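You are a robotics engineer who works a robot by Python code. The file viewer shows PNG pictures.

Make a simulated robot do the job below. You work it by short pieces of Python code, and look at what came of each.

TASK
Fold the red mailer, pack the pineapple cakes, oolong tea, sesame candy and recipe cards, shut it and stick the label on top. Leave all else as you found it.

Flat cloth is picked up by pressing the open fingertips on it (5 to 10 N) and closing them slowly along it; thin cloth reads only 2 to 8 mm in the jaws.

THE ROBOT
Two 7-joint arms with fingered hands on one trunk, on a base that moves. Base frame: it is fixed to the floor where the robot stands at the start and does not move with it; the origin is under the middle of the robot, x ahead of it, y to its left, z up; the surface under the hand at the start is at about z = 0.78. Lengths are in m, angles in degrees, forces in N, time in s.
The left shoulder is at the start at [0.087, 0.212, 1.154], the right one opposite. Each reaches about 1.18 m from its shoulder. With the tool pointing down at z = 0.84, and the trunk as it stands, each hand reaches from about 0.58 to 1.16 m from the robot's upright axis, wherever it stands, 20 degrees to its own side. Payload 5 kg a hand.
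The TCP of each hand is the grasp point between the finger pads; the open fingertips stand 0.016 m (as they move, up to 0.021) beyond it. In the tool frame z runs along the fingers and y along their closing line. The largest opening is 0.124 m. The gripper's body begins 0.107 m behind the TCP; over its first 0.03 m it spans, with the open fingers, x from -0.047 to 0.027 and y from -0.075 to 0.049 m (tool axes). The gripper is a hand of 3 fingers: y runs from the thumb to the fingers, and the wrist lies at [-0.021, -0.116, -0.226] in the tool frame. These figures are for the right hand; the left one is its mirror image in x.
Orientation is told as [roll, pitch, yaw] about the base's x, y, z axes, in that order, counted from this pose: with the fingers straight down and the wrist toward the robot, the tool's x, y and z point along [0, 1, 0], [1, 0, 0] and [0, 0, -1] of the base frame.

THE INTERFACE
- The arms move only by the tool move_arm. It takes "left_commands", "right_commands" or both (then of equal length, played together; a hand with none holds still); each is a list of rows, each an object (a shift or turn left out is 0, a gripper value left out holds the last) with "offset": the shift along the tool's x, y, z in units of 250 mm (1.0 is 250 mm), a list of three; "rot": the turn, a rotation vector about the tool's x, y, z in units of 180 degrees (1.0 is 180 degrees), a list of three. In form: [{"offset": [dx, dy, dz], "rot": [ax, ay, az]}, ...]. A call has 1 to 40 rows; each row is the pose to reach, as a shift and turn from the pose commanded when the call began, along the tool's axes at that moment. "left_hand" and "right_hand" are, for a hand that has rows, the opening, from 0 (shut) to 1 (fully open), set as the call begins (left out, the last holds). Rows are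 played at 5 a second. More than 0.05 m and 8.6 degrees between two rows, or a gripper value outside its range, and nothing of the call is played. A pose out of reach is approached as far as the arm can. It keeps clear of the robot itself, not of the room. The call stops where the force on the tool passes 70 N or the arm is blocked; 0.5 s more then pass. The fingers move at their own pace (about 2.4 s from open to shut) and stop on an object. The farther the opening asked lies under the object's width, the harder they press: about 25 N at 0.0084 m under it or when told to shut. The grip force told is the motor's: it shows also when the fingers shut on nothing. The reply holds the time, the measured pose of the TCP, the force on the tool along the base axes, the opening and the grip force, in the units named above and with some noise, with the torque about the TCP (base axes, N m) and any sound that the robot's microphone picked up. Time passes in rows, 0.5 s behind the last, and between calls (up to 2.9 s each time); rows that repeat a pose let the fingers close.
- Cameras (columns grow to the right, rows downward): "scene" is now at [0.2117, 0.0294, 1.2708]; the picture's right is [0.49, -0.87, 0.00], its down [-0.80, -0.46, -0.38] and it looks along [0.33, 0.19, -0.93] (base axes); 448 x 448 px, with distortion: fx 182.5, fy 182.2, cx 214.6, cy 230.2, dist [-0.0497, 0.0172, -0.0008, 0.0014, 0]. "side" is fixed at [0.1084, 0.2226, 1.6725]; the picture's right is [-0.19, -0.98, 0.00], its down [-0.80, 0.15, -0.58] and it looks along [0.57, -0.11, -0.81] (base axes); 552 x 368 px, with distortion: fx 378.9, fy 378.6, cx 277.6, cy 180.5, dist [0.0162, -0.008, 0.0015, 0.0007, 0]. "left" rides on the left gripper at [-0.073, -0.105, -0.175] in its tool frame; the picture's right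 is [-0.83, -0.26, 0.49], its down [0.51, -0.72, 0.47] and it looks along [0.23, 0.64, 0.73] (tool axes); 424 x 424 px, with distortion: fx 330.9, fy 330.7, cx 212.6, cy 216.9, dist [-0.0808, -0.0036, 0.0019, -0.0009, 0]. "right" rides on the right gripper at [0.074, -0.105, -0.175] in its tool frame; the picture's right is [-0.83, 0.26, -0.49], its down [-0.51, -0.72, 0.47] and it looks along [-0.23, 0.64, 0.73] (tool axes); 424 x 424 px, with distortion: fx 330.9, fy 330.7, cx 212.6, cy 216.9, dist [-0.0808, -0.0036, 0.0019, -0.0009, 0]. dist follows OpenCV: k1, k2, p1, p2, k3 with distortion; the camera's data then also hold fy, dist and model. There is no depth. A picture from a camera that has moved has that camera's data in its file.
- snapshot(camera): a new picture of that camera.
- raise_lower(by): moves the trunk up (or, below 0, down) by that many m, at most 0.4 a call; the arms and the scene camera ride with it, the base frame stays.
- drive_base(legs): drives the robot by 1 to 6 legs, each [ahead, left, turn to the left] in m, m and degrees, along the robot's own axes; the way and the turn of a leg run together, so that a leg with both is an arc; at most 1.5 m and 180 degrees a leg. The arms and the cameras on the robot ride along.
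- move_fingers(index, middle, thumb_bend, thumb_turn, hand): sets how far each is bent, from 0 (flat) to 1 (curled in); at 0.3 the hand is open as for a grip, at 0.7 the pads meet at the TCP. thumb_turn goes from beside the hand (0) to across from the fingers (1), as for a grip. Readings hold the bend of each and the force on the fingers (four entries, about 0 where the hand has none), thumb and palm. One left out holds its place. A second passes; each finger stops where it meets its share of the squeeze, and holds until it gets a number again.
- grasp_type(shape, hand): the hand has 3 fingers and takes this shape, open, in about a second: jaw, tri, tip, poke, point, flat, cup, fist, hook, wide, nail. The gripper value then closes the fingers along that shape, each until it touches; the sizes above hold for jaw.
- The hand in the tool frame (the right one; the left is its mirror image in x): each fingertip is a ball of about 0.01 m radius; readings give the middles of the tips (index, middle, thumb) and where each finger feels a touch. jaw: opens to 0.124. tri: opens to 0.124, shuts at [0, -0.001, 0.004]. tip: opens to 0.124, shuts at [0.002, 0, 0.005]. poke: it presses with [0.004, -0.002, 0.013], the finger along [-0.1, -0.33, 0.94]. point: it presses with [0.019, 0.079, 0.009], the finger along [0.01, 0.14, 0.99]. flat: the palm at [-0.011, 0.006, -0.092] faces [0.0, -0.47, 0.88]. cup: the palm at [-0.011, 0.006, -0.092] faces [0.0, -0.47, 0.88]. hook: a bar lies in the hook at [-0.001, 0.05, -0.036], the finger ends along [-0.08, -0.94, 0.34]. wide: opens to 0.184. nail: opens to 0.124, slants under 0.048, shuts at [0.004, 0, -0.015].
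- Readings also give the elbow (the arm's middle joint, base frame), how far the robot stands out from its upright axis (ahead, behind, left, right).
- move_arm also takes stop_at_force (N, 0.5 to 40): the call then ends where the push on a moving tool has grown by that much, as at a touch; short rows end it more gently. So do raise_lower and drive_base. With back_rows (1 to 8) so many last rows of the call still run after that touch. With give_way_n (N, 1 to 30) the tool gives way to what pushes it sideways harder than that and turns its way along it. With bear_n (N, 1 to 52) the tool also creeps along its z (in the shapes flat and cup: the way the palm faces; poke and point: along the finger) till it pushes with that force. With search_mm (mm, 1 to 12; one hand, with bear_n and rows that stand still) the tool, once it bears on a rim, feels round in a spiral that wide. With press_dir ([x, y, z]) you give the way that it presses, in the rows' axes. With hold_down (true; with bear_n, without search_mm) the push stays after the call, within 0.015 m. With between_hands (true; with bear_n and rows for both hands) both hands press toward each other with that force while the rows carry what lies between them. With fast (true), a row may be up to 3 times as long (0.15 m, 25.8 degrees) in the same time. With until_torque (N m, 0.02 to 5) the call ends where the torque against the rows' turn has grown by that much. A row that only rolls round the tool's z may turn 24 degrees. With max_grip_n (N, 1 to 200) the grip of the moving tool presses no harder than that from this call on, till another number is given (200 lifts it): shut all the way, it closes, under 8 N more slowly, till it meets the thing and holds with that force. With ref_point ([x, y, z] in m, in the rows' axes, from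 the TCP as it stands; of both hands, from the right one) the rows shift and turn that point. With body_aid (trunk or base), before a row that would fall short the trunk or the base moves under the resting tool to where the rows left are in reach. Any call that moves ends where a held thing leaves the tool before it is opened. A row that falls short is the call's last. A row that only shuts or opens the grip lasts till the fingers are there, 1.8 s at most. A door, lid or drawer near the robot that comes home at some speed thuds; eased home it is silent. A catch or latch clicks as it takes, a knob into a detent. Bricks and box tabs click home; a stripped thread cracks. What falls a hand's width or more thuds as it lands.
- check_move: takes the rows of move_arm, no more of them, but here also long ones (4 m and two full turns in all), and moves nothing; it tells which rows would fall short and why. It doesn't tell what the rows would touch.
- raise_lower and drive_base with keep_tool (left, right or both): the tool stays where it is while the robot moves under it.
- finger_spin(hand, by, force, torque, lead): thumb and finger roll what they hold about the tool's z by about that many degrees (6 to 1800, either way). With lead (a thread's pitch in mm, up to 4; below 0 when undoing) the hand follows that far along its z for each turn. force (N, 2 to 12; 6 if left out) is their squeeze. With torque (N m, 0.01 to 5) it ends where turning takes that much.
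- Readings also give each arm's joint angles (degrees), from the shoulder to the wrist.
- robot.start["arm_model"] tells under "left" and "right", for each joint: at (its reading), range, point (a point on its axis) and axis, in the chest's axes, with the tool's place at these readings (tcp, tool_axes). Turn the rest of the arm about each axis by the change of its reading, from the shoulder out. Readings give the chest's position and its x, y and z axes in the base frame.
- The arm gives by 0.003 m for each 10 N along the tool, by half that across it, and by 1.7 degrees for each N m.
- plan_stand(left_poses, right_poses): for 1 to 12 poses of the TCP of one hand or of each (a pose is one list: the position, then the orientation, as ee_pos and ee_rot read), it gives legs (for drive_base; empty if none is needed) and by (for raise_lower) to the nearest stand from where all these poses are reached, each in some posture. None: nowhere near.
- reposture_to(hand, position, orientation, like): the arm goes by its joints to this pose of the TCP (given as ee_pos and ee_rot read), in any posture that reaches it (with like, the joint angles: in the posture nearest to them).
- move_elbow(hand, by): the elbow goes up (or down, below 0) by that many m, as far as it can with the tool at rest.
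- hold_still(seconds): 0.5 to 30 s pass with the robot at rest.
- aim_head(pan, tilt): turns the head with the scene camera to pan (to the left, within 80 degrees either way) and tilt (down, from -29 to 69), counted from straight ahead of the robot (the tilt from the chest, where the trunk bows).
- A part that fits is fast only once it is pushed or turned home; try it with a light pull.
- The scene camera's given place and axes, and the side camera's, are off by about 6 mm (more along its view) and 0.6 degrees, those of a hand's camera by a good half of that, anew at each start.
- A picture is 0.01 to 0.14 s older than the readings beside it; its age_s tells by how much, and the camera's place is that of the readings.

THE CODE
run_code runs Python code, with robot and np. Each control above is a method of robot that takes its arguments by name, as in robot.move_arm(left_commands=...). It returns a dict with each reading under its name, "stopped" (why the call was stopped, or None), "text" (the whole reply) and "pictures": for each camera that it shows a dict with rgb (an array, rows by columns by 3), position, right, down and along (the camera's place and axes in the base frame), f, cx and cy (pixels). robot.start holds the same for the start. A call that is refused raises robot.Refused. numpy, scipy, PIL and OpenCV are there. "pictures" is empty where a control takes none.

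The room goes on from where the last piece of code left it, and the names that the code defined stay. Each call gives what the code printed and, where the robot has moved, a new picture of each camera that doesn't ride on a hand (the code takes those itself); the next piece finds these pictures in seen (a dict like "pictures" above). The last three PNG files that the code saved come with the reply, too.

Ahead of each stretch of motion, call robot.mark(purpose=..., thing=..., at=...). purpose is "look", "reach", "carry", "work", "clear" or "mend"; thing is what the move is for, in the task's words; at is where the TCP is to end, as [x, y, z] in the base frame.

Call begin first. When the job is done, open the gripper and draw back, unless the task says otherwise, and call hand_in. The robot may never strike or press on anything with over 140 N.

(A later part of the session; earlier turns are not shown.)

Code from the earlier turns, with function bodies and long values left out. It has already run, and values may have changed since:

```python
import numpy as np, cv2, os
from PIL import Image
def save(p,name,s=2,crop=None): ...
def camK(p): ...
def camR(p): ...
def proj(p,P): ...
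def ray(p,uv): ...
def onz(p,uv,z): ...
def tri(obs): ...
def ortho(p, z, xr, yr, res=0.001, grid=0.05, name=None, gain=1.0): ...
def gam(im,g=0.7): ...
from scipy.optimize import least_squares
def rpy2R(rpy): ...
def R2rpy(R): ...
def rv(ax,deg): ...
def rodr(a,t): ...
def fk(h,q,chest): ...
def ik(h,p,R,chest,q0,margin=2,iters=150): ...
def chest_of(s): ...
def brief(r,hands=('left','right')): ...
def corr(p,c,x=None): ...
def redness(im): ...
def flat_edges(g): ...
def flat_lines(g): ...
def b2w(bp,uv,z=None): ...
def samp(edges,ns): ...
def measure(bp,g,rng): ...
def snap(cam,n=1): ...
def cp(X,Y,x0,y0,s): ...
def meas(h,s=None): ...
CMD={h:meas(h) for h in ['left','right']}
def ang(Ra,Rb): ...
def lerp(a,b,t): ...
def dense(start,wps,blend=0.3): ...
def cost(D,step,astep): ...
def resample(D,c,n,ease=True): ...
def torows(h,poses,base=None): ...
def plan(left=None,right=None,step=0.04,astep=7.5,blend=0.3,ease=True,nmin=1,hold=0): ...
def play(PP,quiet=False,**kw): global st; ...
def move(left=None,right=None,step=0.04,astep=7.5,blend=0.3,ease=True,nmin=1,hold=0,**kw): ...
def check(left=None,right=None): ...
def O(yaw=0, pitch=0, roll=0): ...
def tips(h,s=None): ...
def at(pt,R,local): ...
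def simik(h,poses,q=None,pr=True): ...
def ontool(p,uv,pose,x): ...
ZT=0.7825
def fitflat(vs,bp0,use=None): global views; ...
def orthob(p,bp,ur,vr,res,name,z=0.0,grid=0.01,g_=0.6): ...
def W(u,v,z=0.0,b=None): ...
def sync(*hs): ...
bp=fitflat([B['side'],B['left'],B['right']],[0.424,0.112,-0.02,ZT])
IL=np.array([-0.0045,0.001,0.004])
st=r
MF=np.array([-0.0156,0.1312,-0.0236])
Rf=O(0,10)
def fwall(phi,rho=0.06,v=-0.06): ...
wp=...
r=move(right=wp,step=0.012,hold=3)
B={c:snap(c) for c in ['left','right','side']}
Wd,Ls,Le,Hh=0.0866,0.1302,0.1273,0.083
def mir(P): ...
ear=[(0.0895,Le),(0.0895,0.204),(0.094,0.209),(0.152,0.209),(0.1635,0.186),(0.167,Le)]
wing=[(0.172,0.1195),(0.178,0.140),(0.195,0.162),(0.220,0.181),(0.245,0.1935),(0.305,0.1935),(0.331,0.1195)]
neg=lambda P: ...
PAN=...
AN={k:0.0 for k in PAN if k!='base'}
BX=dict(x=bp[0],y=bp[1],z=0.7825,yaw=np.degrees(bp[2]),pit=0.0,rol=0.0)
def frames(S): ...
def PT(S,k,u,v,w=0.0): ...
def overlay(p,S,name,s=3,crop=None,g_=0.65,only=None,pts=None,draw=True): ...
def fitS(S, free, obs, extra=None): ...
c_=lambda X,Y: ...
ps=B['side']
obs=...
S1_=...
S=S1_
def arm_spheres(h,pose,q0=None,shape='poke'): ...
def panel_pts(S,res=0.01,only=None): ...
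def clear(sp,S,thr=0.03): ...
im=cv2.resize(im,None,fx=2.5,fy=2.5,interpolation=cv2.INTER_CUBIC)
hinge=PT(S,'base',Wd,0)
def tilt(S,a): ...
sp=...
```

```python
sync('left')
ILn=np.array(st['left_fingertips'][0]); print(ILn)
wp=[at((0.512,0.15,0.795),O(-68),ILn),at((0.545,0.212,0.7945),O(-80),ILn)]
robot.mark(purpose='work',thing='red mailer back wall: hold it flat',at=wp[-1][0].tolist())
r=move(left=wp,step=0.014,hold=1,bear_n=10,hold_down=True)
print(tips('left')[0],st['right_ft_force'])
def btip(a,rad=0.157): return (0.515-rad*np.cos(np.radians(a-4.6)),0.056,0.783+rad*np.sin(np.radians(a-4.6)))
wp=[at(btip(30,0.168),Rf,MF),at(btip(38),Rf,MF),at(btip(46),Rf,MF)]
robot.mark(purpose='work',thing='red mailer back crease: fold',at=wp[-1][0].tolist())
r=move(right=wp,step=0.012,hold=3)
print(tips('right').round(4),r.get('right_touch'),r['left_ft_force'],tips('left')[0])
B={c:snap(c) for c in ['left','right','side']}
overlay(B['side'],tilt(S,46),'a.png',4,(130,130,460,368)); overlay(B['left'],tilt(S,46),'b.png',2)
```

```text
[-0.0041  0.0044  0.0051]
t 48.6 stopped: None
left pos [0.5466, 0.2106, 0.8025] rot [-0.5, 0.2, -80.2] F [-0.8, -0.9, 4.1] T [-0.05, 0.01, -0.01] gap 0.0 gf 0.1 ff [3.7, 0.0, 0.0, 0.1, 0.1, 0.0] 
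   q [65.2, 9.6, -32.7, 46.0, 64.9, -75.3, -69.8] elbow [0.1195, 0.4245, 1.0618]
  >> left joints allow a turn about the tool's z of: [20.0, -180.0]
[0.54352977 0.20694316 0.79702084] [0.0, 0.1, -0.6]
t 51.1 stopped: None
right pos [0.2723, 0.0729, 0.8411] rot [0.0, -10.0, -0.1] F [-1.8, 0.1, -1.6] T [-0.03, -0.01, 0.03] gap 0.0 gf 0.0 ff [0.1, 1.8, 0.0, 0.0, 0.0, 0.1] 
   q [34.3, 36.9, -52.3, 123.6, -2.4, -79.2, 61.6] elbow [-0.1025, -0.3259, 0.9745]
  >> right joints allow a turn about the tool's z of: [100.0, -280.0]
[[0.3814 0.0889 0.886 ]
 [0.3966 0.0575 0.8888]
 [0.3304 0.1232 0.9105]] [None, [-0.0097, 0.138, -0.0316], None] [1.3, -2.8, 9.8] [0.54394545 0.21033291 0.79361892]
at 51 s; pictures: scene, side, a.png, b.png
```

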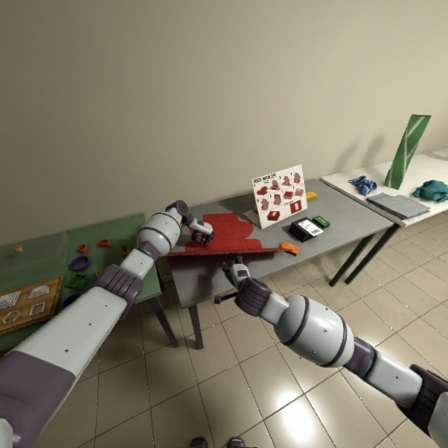

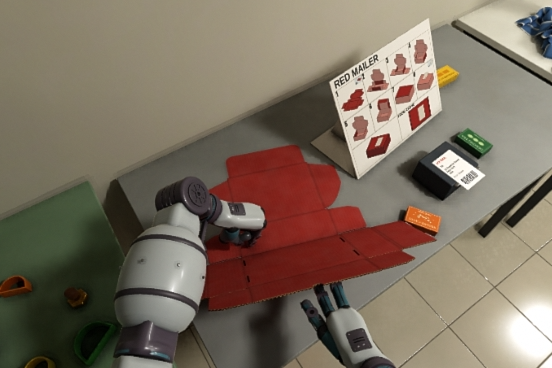

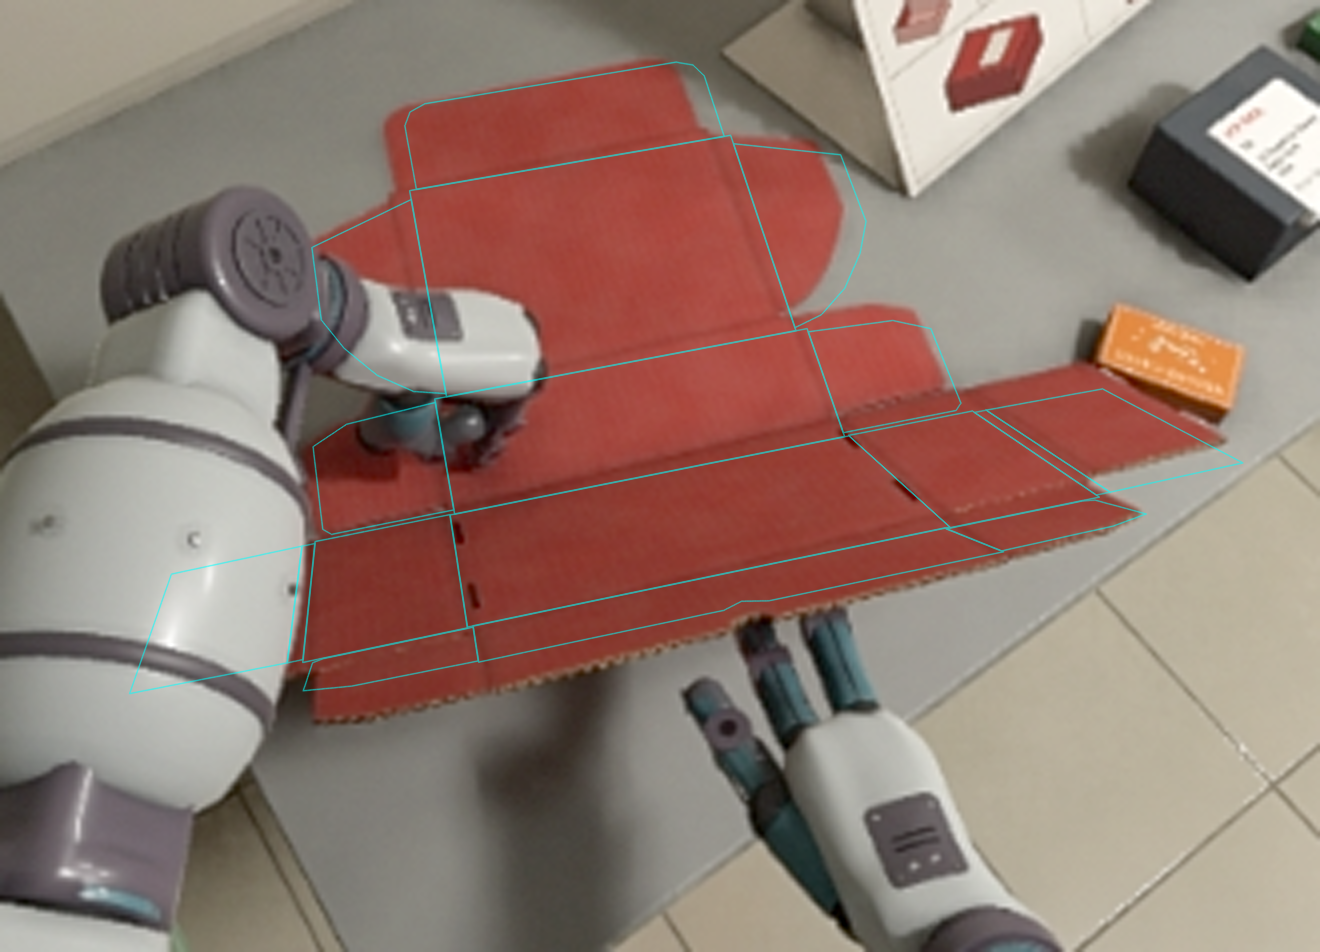

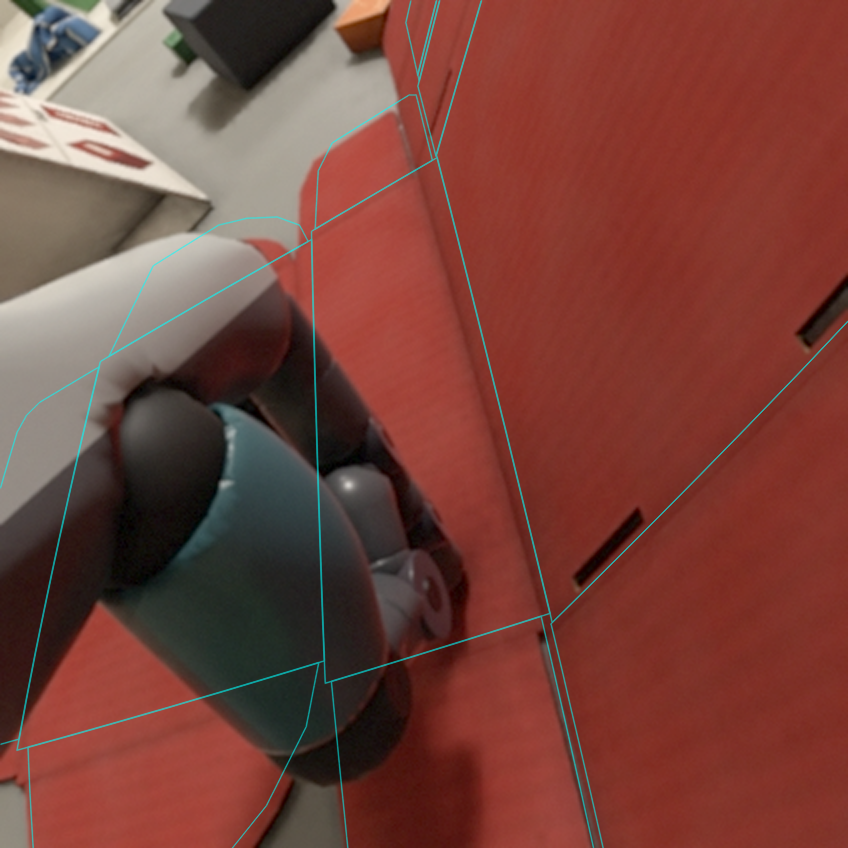

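```python
wp=[at(btip(32,0.17),Rf,MF),at((0.27,0.06,0.80),Rf,MF),at((0.225,0.066,0.765),Rf,MF)]
robot.mark(purpose='clear',thing='red mailer base',at=wp[-1][0].tolist())
r=move(right=wp,step=0.025)
B={c:snap(c) for c in ['left','right','side']}
overlay(B['side'],S,'a.png',4,(130,130,460,368),draw=False); overlay(B['right'],S,'b.png',2,draw=False)
```

```text
t 54.0 stopped: None
right pos [0.1025, 0.0824, 0.718] rot [0.0, -10.1, -0.2] F [0.2, 0.1, 0.2] T [0.02, 0.02, 0.01] gap 0.0 gf 0.0 ff [0.0, 0.0, 0.1, 0.0, 0.0, 0.0] 
   q [16.3, 39.6, -61.5, 125.2, -25.8, -73.6, 74.5] elbow [-0.2319, -0.345, 0.9529]
  >> right joints allow a turn about the tool's z of: [90.0, -310.0]
at 54 s; pictures: scene, side, a.png, b.png
```

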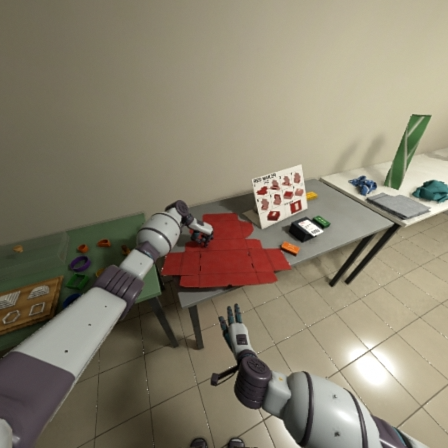

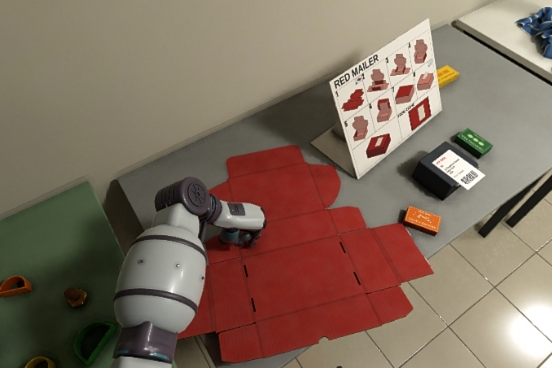

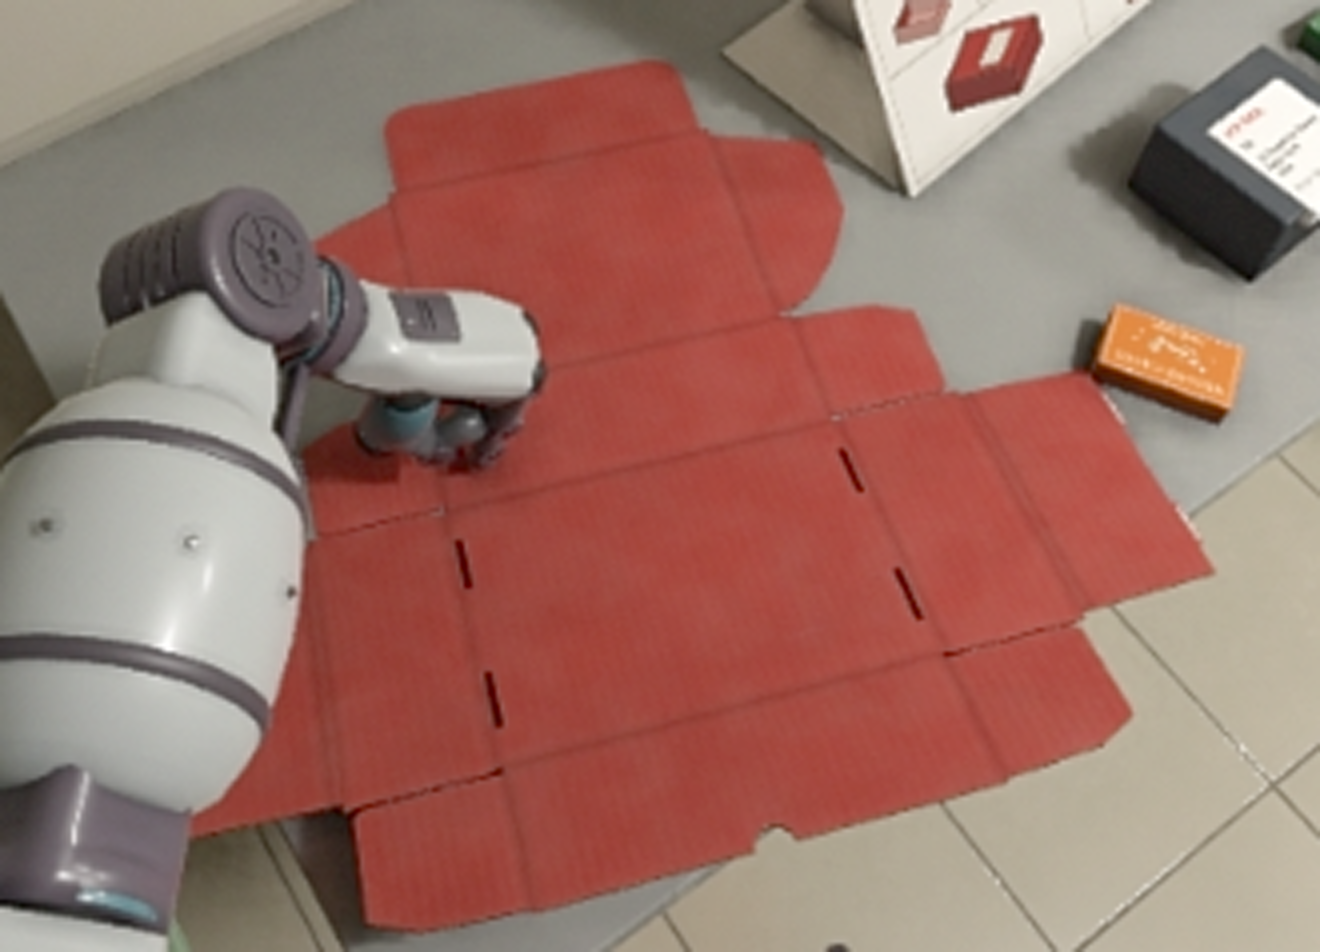

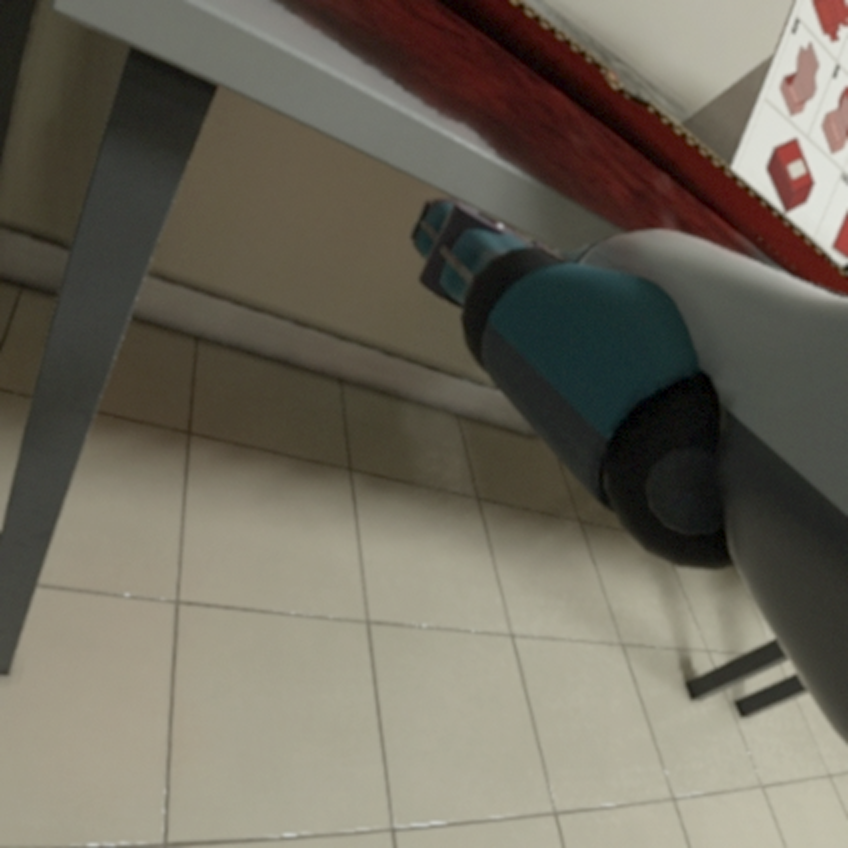

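```python
ps=B['side']; pr=B['right']
obs=[(ps,c_(836,419),'base',(Wd+0.001,-Le-0.002)),(ps,c_(945,655),'base',(-Wd-0.001,-Le-0.002)),(ps,c_(442,512),'base',(Wd+0.001,Le+0.002)),(ps,c_(502,772),'base',(-Wd-0.001,Le+0.002)),
(ps,c_(1092,374),'IR',(0.081,-0.3015)),(ps,c_(1215,572),'IR',(-0.081,-0.3015)),(ps,c_(1133,713),'eFR',(-0.152,-0.209)),(ps,c_(1008,779),'F',(-Wd-Hh,-Le)),(ps,c_(533,911),'F',(-Wd-Hh,Le)),(ps,c_(773,823),'F',(-Wd-Hh+0.011,0)),
(ps,c_(818,143),'WR',(0.305,-0.1935)),(ps,c_(913,312),'eBR',(0.152,-0.209)),(ps,c_(710,128),'Ld',(0.339,-0.1195)),(ps,c_(390,193),'Ld',(0.339,0.1195)),
(pr,cp(520,5,0,0,2),'F',(-Wd-Hh,0),(-Wd-Hh,0.1)),(pr,cp(830,255,0,0,2),'F',(-Wd-Hh,0),(-Wd-Hh,0.1))]
S=fitS({**S,'F':0,'pit':12,'B':12,'Ld':0,'z':0.80},['x','y','z','yaw','pit','F','B'],obs,extra=lambda s:[(PT(s,'Tk',0.4155,0)[2]-ZT)*1000,(PT(s,'base',Wd,0)[2]-ZT)*1000])
print(PT(S,'base',Wd,0),PT(S,'F',-Wd-Hh,0),PT(S,'IR',0.081,-0.3015),PT(S,'IL',-0.081,0.3015))
overlay(ps,S,'a.png',4,(130,130,460,368)); overlay(pr,S,'b.png',2); overlay(B['left'],S,'c.png',2)
```

```text
{'x': 0.4377, 'y': 0.1042, 'z': 0.7984, 'yaw': 3.0812, 'pit': 10.6501, 'F': 8.4974, 'B': 10.6966} res [-0.2 -0.   0.2 -0.   0.7 -0.3 -0.3 -0.2 -1.8 -1.2  0.3  0.5  0.3  0.1
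  0.   0.2  0.5 -0.2 -0.8  0.3 -0.1  0.4  0.2 -0.2 -0.4  0.3  0.3  0.2
 -0.8  0.8  0.1 -0.1]
[0.52265921 0.10882155 0.78236484] [0.27439283 0.09547957 0.84159842] [ 0.53346828 -0.19253262  0.78392618] [0.34187977 0.40102648 0.81281287]
at 54 s; pictures: a.png, b.png, c.png
```

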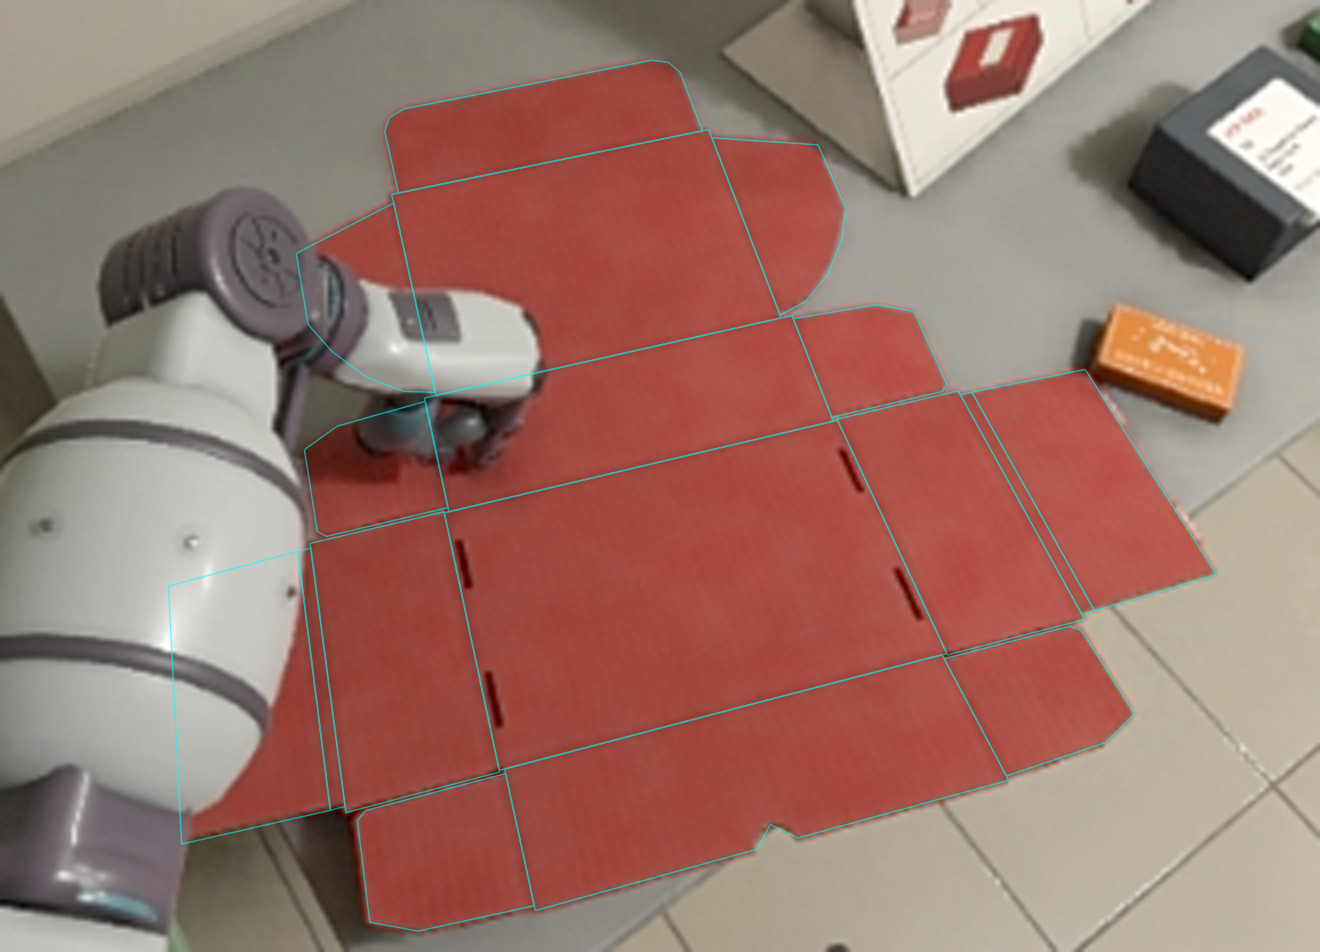

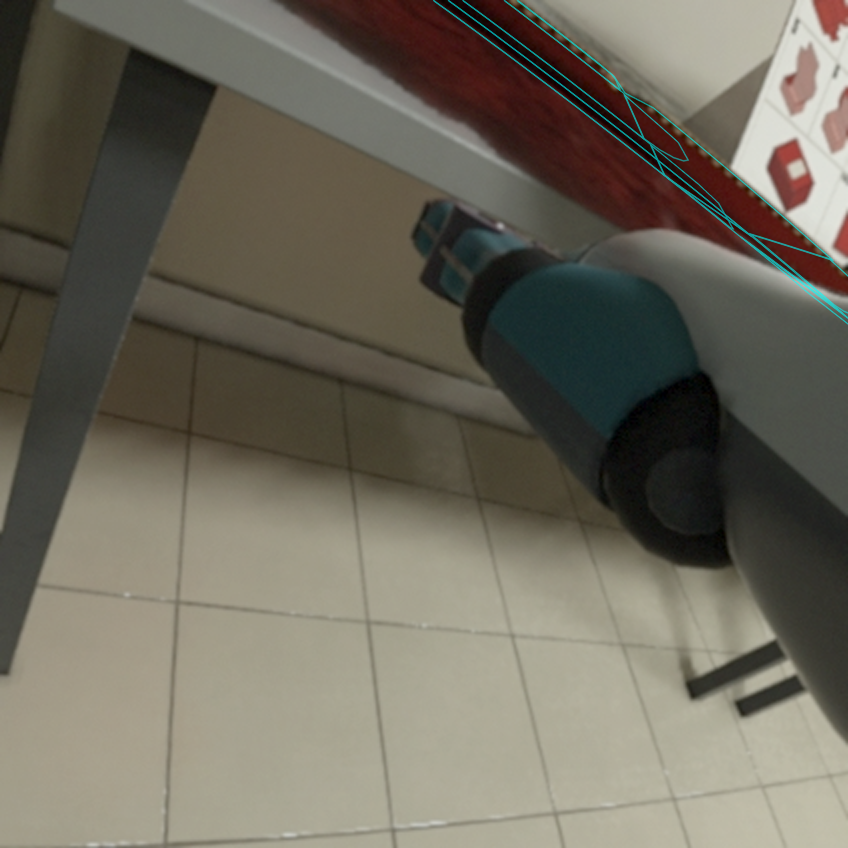

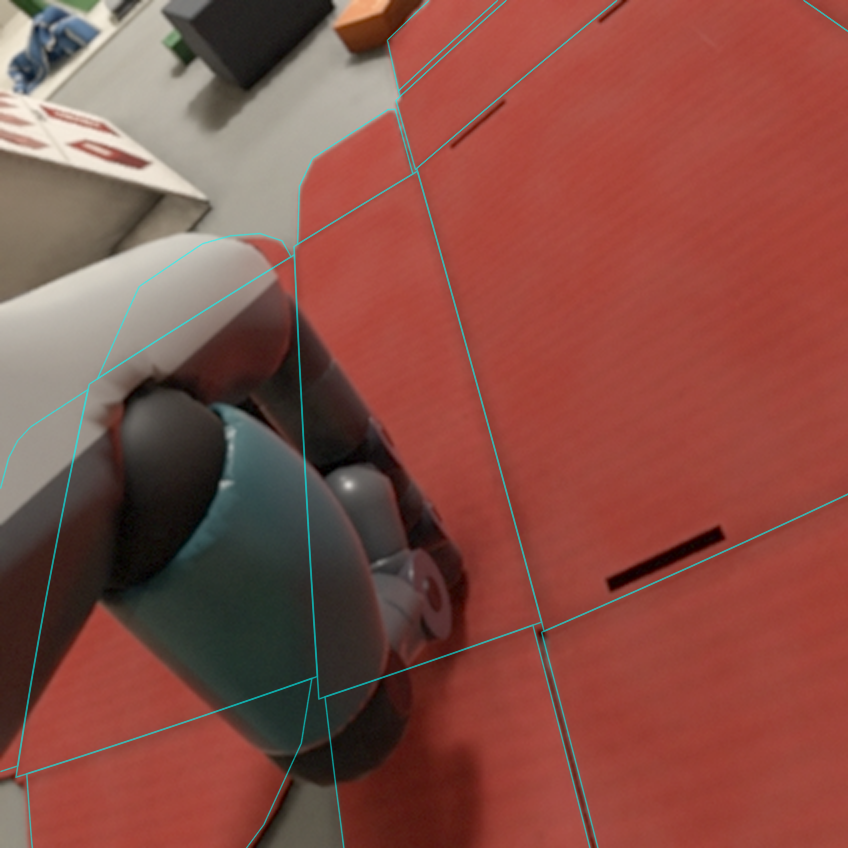

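```python
bp=np.array([0.4362,0.1041,np.radians(3.08),ZT]); sync()
RLp=O(-82); hp=W(0.008,-0.025,0.012)
robot.mark(purpose='reach',thing='red mailer base: hold it',at=hp.tolist())
pL,RL=CMD['left']
r=move(left=[(pL+[-0.01,-0.01,0.04],RL),at(hp+[0,0.01,0.05],RLp,IL),at(hp,RLp,IL)],step=0.025,quiet=True)
r=play({'left':[CMD['left']]*5},bear_n=22,hold_down=True); print(tips('left')[0],st['left_fingertips'][0])
Rf=O(3,10)
def fwall(phi,rho=0.062,v=-0.045): return W(-0.0866-rho*np.cos(np.radians(phi)),v,rho*np.sin(np.radians(phi)))
wp=[at(fwall(-13,0.09),Rf,MF),at(fwall(-12,0.064),Rf,MF)]+[at(fwall(a,rho),Rf,MF) for a,rho in ((8,0.062),(28,0.063),(50,0.066),(70,0.067),(90,0.067),(106,0.067),(118,0.067))]
robot.mark(purpose='work',thing='red mailer front wall: fold up',at=wp[-1][0].tolist())
r=move(right=wp,step=0.012,hold=3)
print(tips('right').round(4),r.get('right_touch'),r['left_ft_force'],tips('left')[0])
B={c:snap(c) for c in ['left','right','side']}
S.update(x=bp[0],y=bp[1],z=ZT,pit=0,rol=0,F=128,B=11)
overlay(B['side'],S,'a.png',4,(130,130,460,368)); overlay(B['right'],S,'b.png',2); overlay(B['left'],S,'c.png',2)
```

```text
t 57.9 stopped: None
left pos [0.45, 0.0811, 0.7977] rot [-0.3, -0.2, -81.7] F [-0.6, -2.8, 24.1] T [-0.17, 0.16, 0.02] gap 0.0 gf 0.1 ff [23.9, 0.1, 0.0, 0.1, 0.0, 0.1] 
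   q [55.2, 7.5, -37.3, 66.9, 58.1, -74.4, -54.1] elbow [0.0655, 0.4054, 0.9975]
  >> left joints allow a turn about the tool's z of: [60.0, -120.0]
[0.44478602 0.08073558 0.79542588] [-0.0052, -0.0004, 0.0023]
t 62.4 stopped: None
right pos [0.2547, 0.0655, 0.7974] rot [-0.1, -10.7, 3.2] F [-2.7, 0.8, 0.9] T [0.02, -0.22, -0.02] gap 0.0 gf 0.0 ff [0.0, 4.7, 0.1, 0.0, 0.1, 0.0] 
   q [31.9, 39.8, -55.0, 121.6, -5.1, -71.6, 63.3] elbow [-0.1254, -0.3458, 0.98]
  >> right joints allow a turn about the tool's z of: [120.0, -290.0]
[[0.3621 0.0878 0.8436]
 [0.38   0.0576 0.8461]
 [0.309  0.1191 0.8674]] [None, [-0.0099, 0.1416, -0.0231], None] [3.7, -7.1, 21.9] [0.44620376 0.08900814 0.79331396]
at 62 s; pictures: scene, side, a.png, b.png, c.png
```

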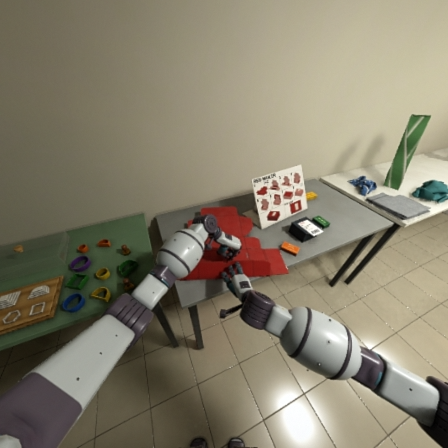

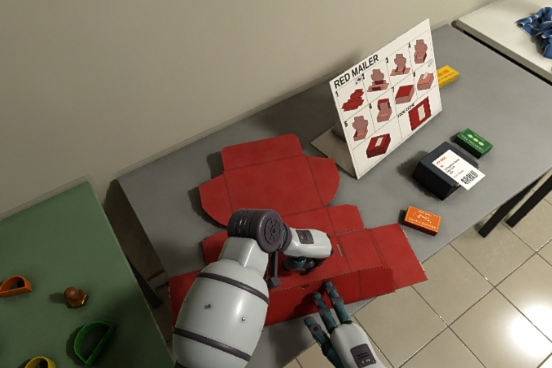

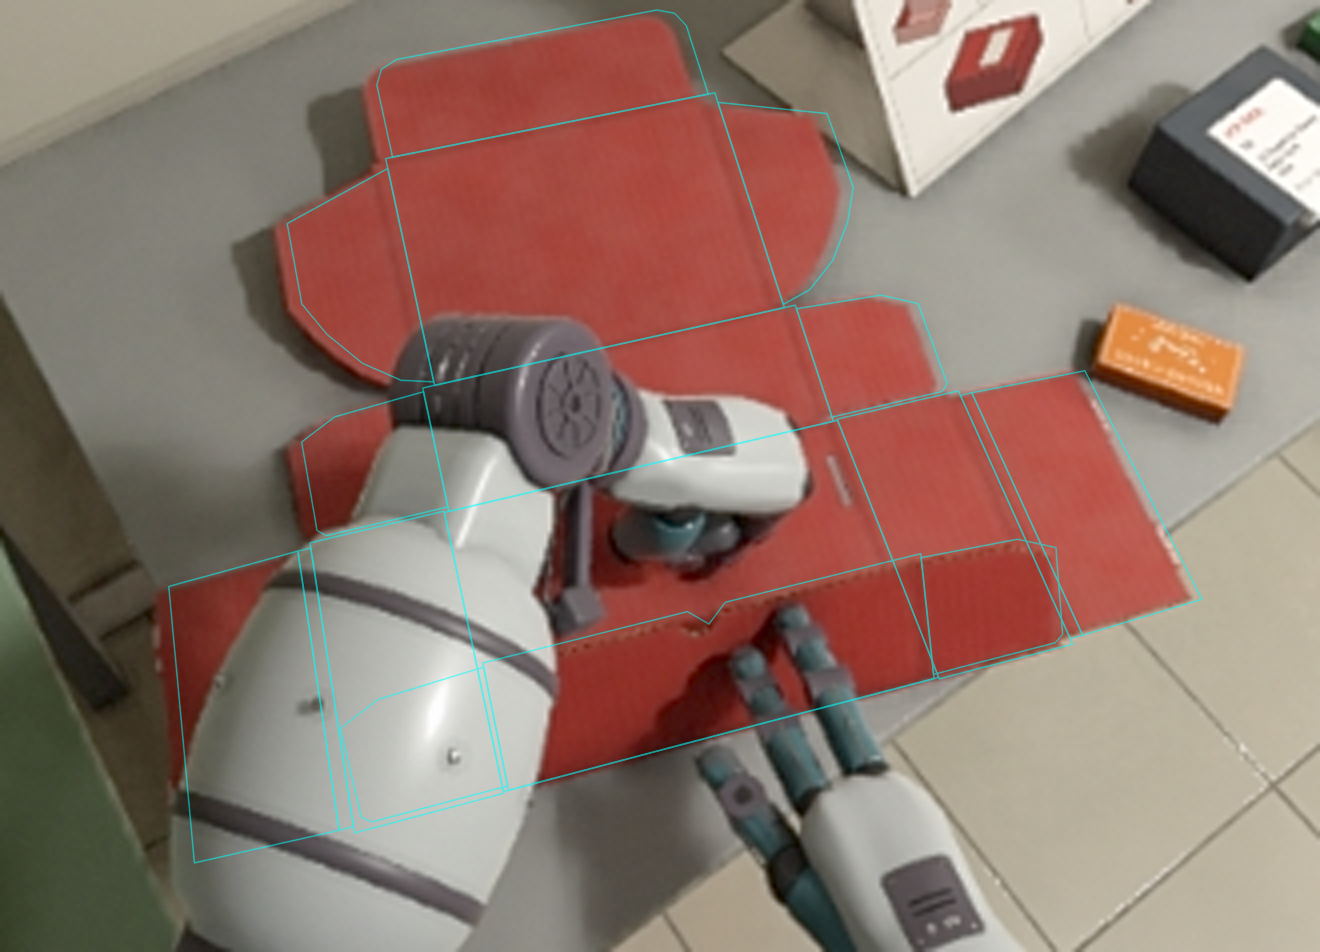

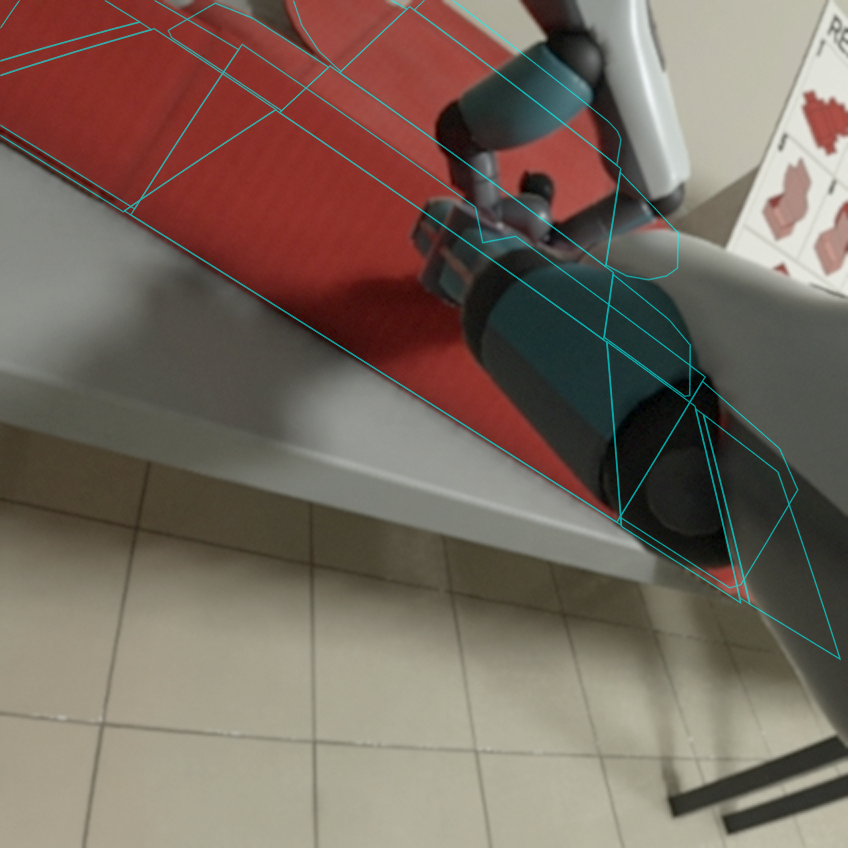

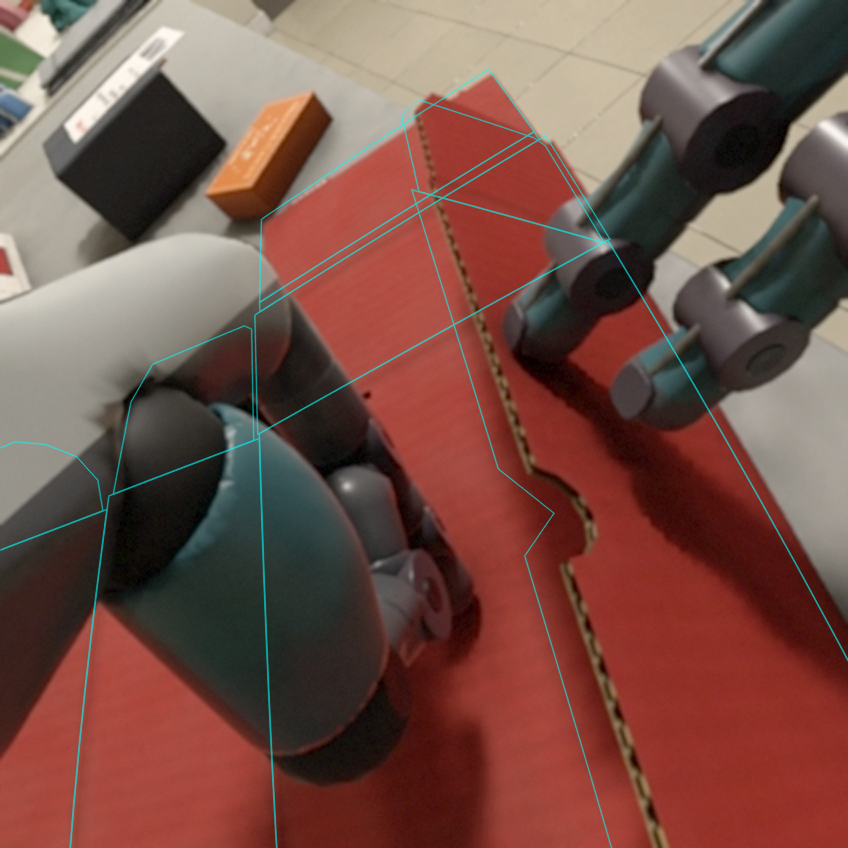

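```python
def fitnow(obs,free,**init):
    global S,bp
    S=fitS({**S,**init},free,obs); bp=np.array([S['x'],S['y'],np.radians(S['yaw']),S['z']])
h_=lambda X,Y:cp(X,Y,0,0,2); ps=B['side']; pl=B['left']
fixed=[(ps,c_(1083,378),'IR',(0.081,-0.3015)),(ps,c_(1193,603),'IR',(-0.081,-0.3015)),(ps,c_(158,595),'IL',(0.081,0.3015)),(ps,c_(838,481),'base',(0.0465,-0.1235)),(ps,c_(813,116),'WR',(0.305,-0.1935)),(ps,c_(275,231),'WL',(0.305,0.1935)),(ps,c_(909,307),'eBR',(0.152,-0.209)),(ps,c_(289,447),'eBL',(0.152,0.209))]
fitnow(fixed+[(pl,h_(530,466),'F',(-Wd-Hh,-0.011)),(pl,h_(562,567),'F',(-Wd-Hh,0.011)),(pl,h_(650,845),'F',(-Wd-Hh,0),(-Wd-Hh,0.1)),(pl,h_(437,210),'F',(-Wd-Hh,0),(-Wd-Hh,0.1))],['x','y','yaw','F','B'])
robot.mark(purpose='clear',thing='red mailer front wall',at=at(fwall(62,0.068),Rf,MF)[0].tolist())
r=move(right=[at(fwall(90,0.068),Rf,MF),at(fwall(62,0.068),Rf,MF)],step=0.015)
B={c:snap(c) for c in ['left','right','side']}
overlay(B['side'],{**S,'F':90},'a.png',4,(130,130,460,368)); overlay(B['left'],{**S,'F':90},'c.png',2)
```

```text
{'x': 0.4338, 'y': 0.1109, 'yaw': 3.2268, 'F': 123.5335, 'B': 10.6423} res [-1.9 -0.9 -0.2  0.1 -0.3 -0.5  0.3  0.2  0.9  0.4  0.3 -0.4 -0.2  0.1
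  0.3  0.2 -0.4  3.2 -0.5 -0.6  1.3  0.4]
t 64.1 stopped: None
right pos [0.1907, 0.0682, 0.7961] rot [-0.1, -10.3, 3.4] F [-1.7, 0.2, -0.5] T [-0.01, -0.01, 0.05] gap 0.0 gf 0.0 ff [0.1, 1.0, 0.0, 0.1, 0.0, 0.0] 
   q [27.1, 41.7, -57.1, 128.0, -10.2, -74.8, 66.0] elbow [-0.1576, -0.3591, 0.9775]
  >> right joints allow a turn about the tool's z of: [110.0, -300.0]
at 64 s; pictures: scene, side, a.png, c.png
```

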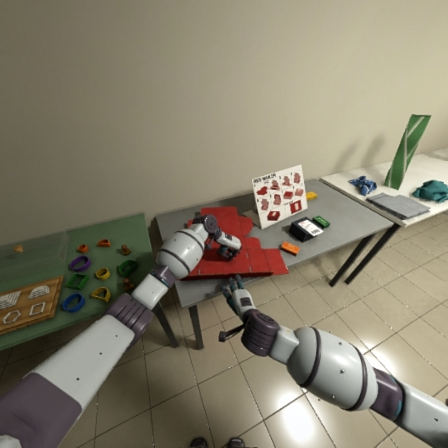

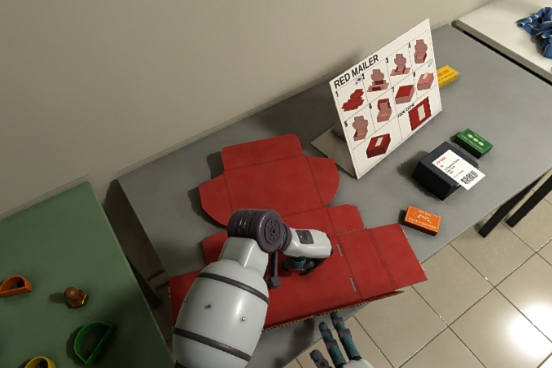

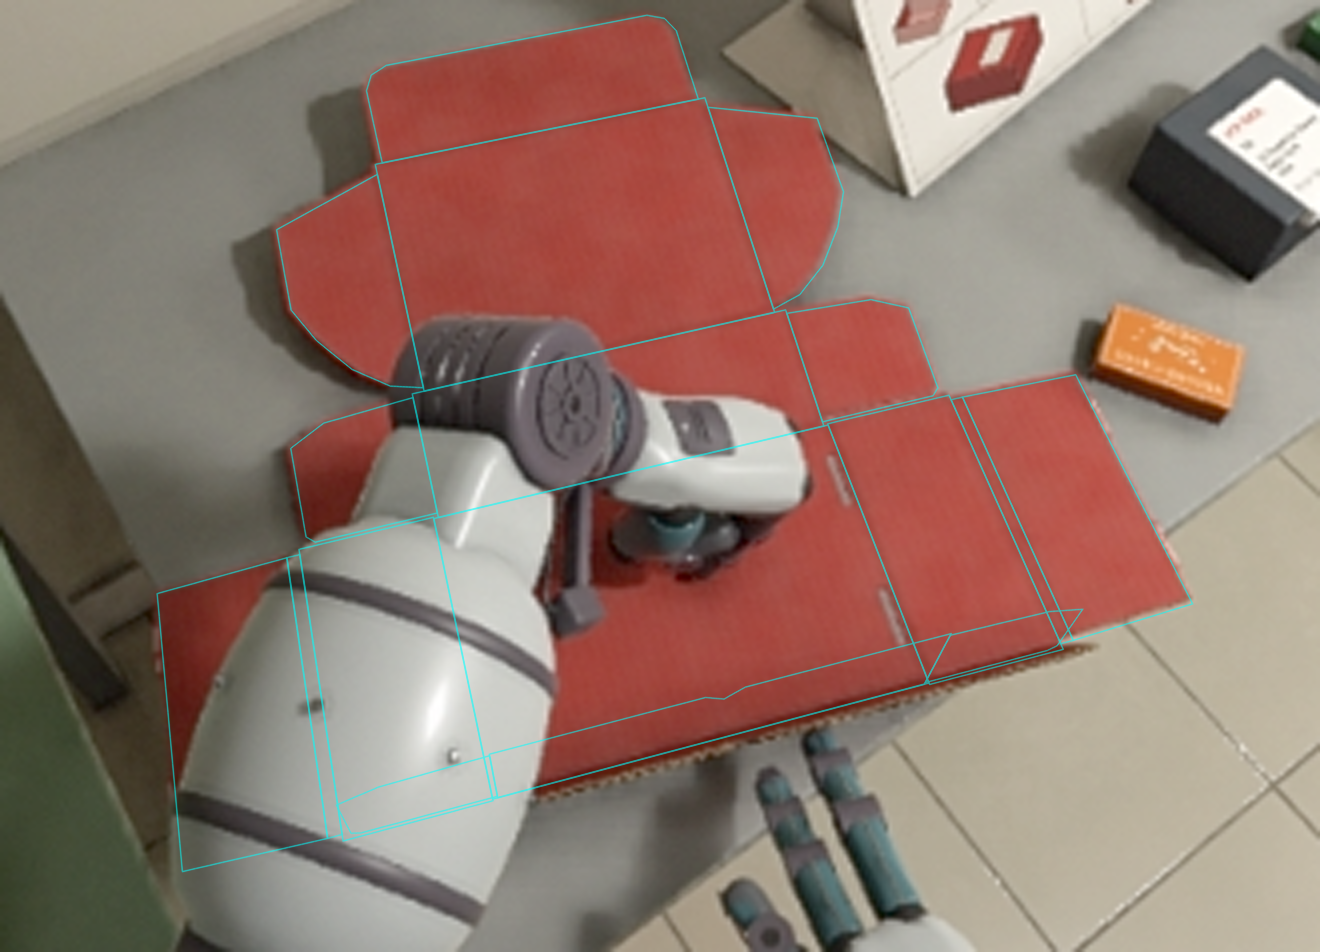

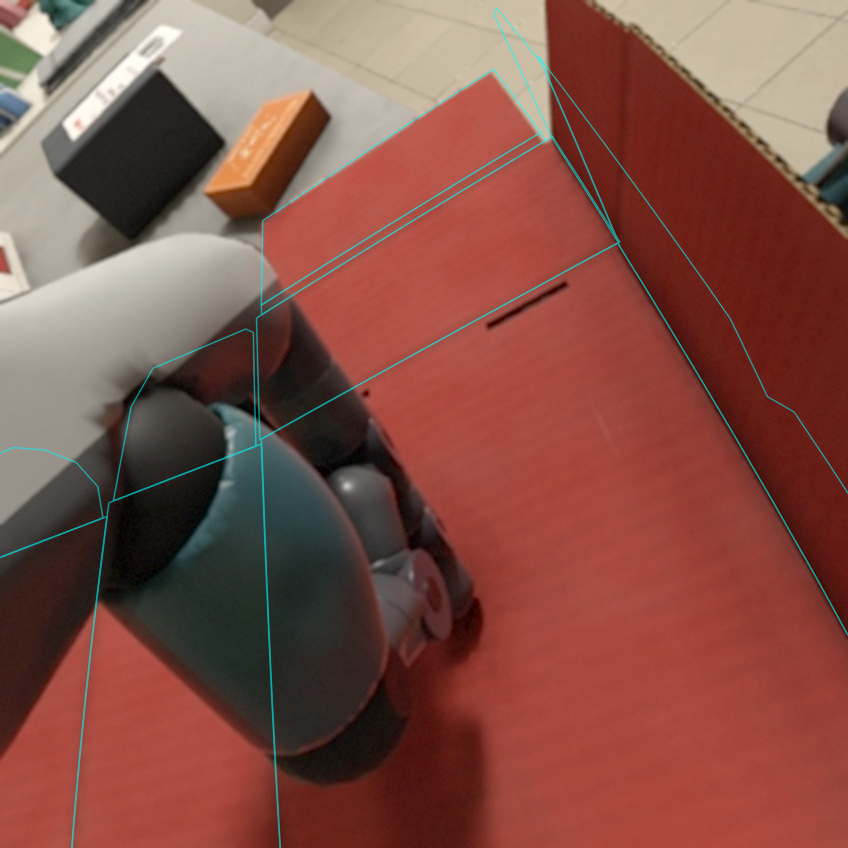

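```python
robot.mark(purpose='work',thing='red mailer front wall: break in the crease',at=at(fwall(155,0.062),O(3,4),MF)[0].tolist())
r=move(right=[at(fwall(90,0.066),Rf,MF),at(fwall(112,0.065),Rf,MF)],step=0.018,quiet=True,ease=False)
r=move(right=[at(fwall(128,0.064),O(3,8),MF),at(fwall(142,0.063),O(3,6),MF),at(fwall(156,0.062),O(3,4),MF)],step=0.005,ease=False,hold=3,stop_at_force=9)
print(tips('right').round(4),r.get('right_touch'),r['left_ft_force'],tips('left')[0])
B={c:snap(c) for c in ['left','right','side']}
overlay(B['side'],{**S,'F':165},'a.png',4,(130,130,460,368)); overlay(B['left'],{**S,'F':165},'c.png',2)
```

```text
t 67.3 stopped: stopped in row 7 (right hand): the force on the tool changed by as much as was asked; the commanded pose now lies on the row's line, as far along as the tool got
right pos [0.2655, 0.0736, 0.7881] rot [0.0, -7.8, 2.9] F [-6.3, -0.6, 3.6] T [-0.02, -0.62, -0.01] gap 0.0 gf 0.0 ff [0.0, 8.7, 0.1, 0.1, 0.1, 0.0] 
   q [34.2, 38.1, -55.5, 119.1, -1.3, -72.9, 62.2] elbow [-0.1077, -0.3295, 0.9765]
  >> right joints allow a turn about the tool's z of: [60.0, -210.0]
  >> stopped in row 7 (right hand): the force on the tool changed by as much as was asked; the commanded pose now lies on the row's line, as far along as the tool got
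[[0.3752 0.0954 0.8288]
 [0.3924 0.0664 0.831 ]
 [0.3235 0.127  0.8553]] [None, [-0.0099, 0.1417, -0.0227], None] [3.2, -4.3, 21.6] [0.44301288 0.09477352 0.79579646]
at 67 s; pictures: scene, side, a.png, c.png
```

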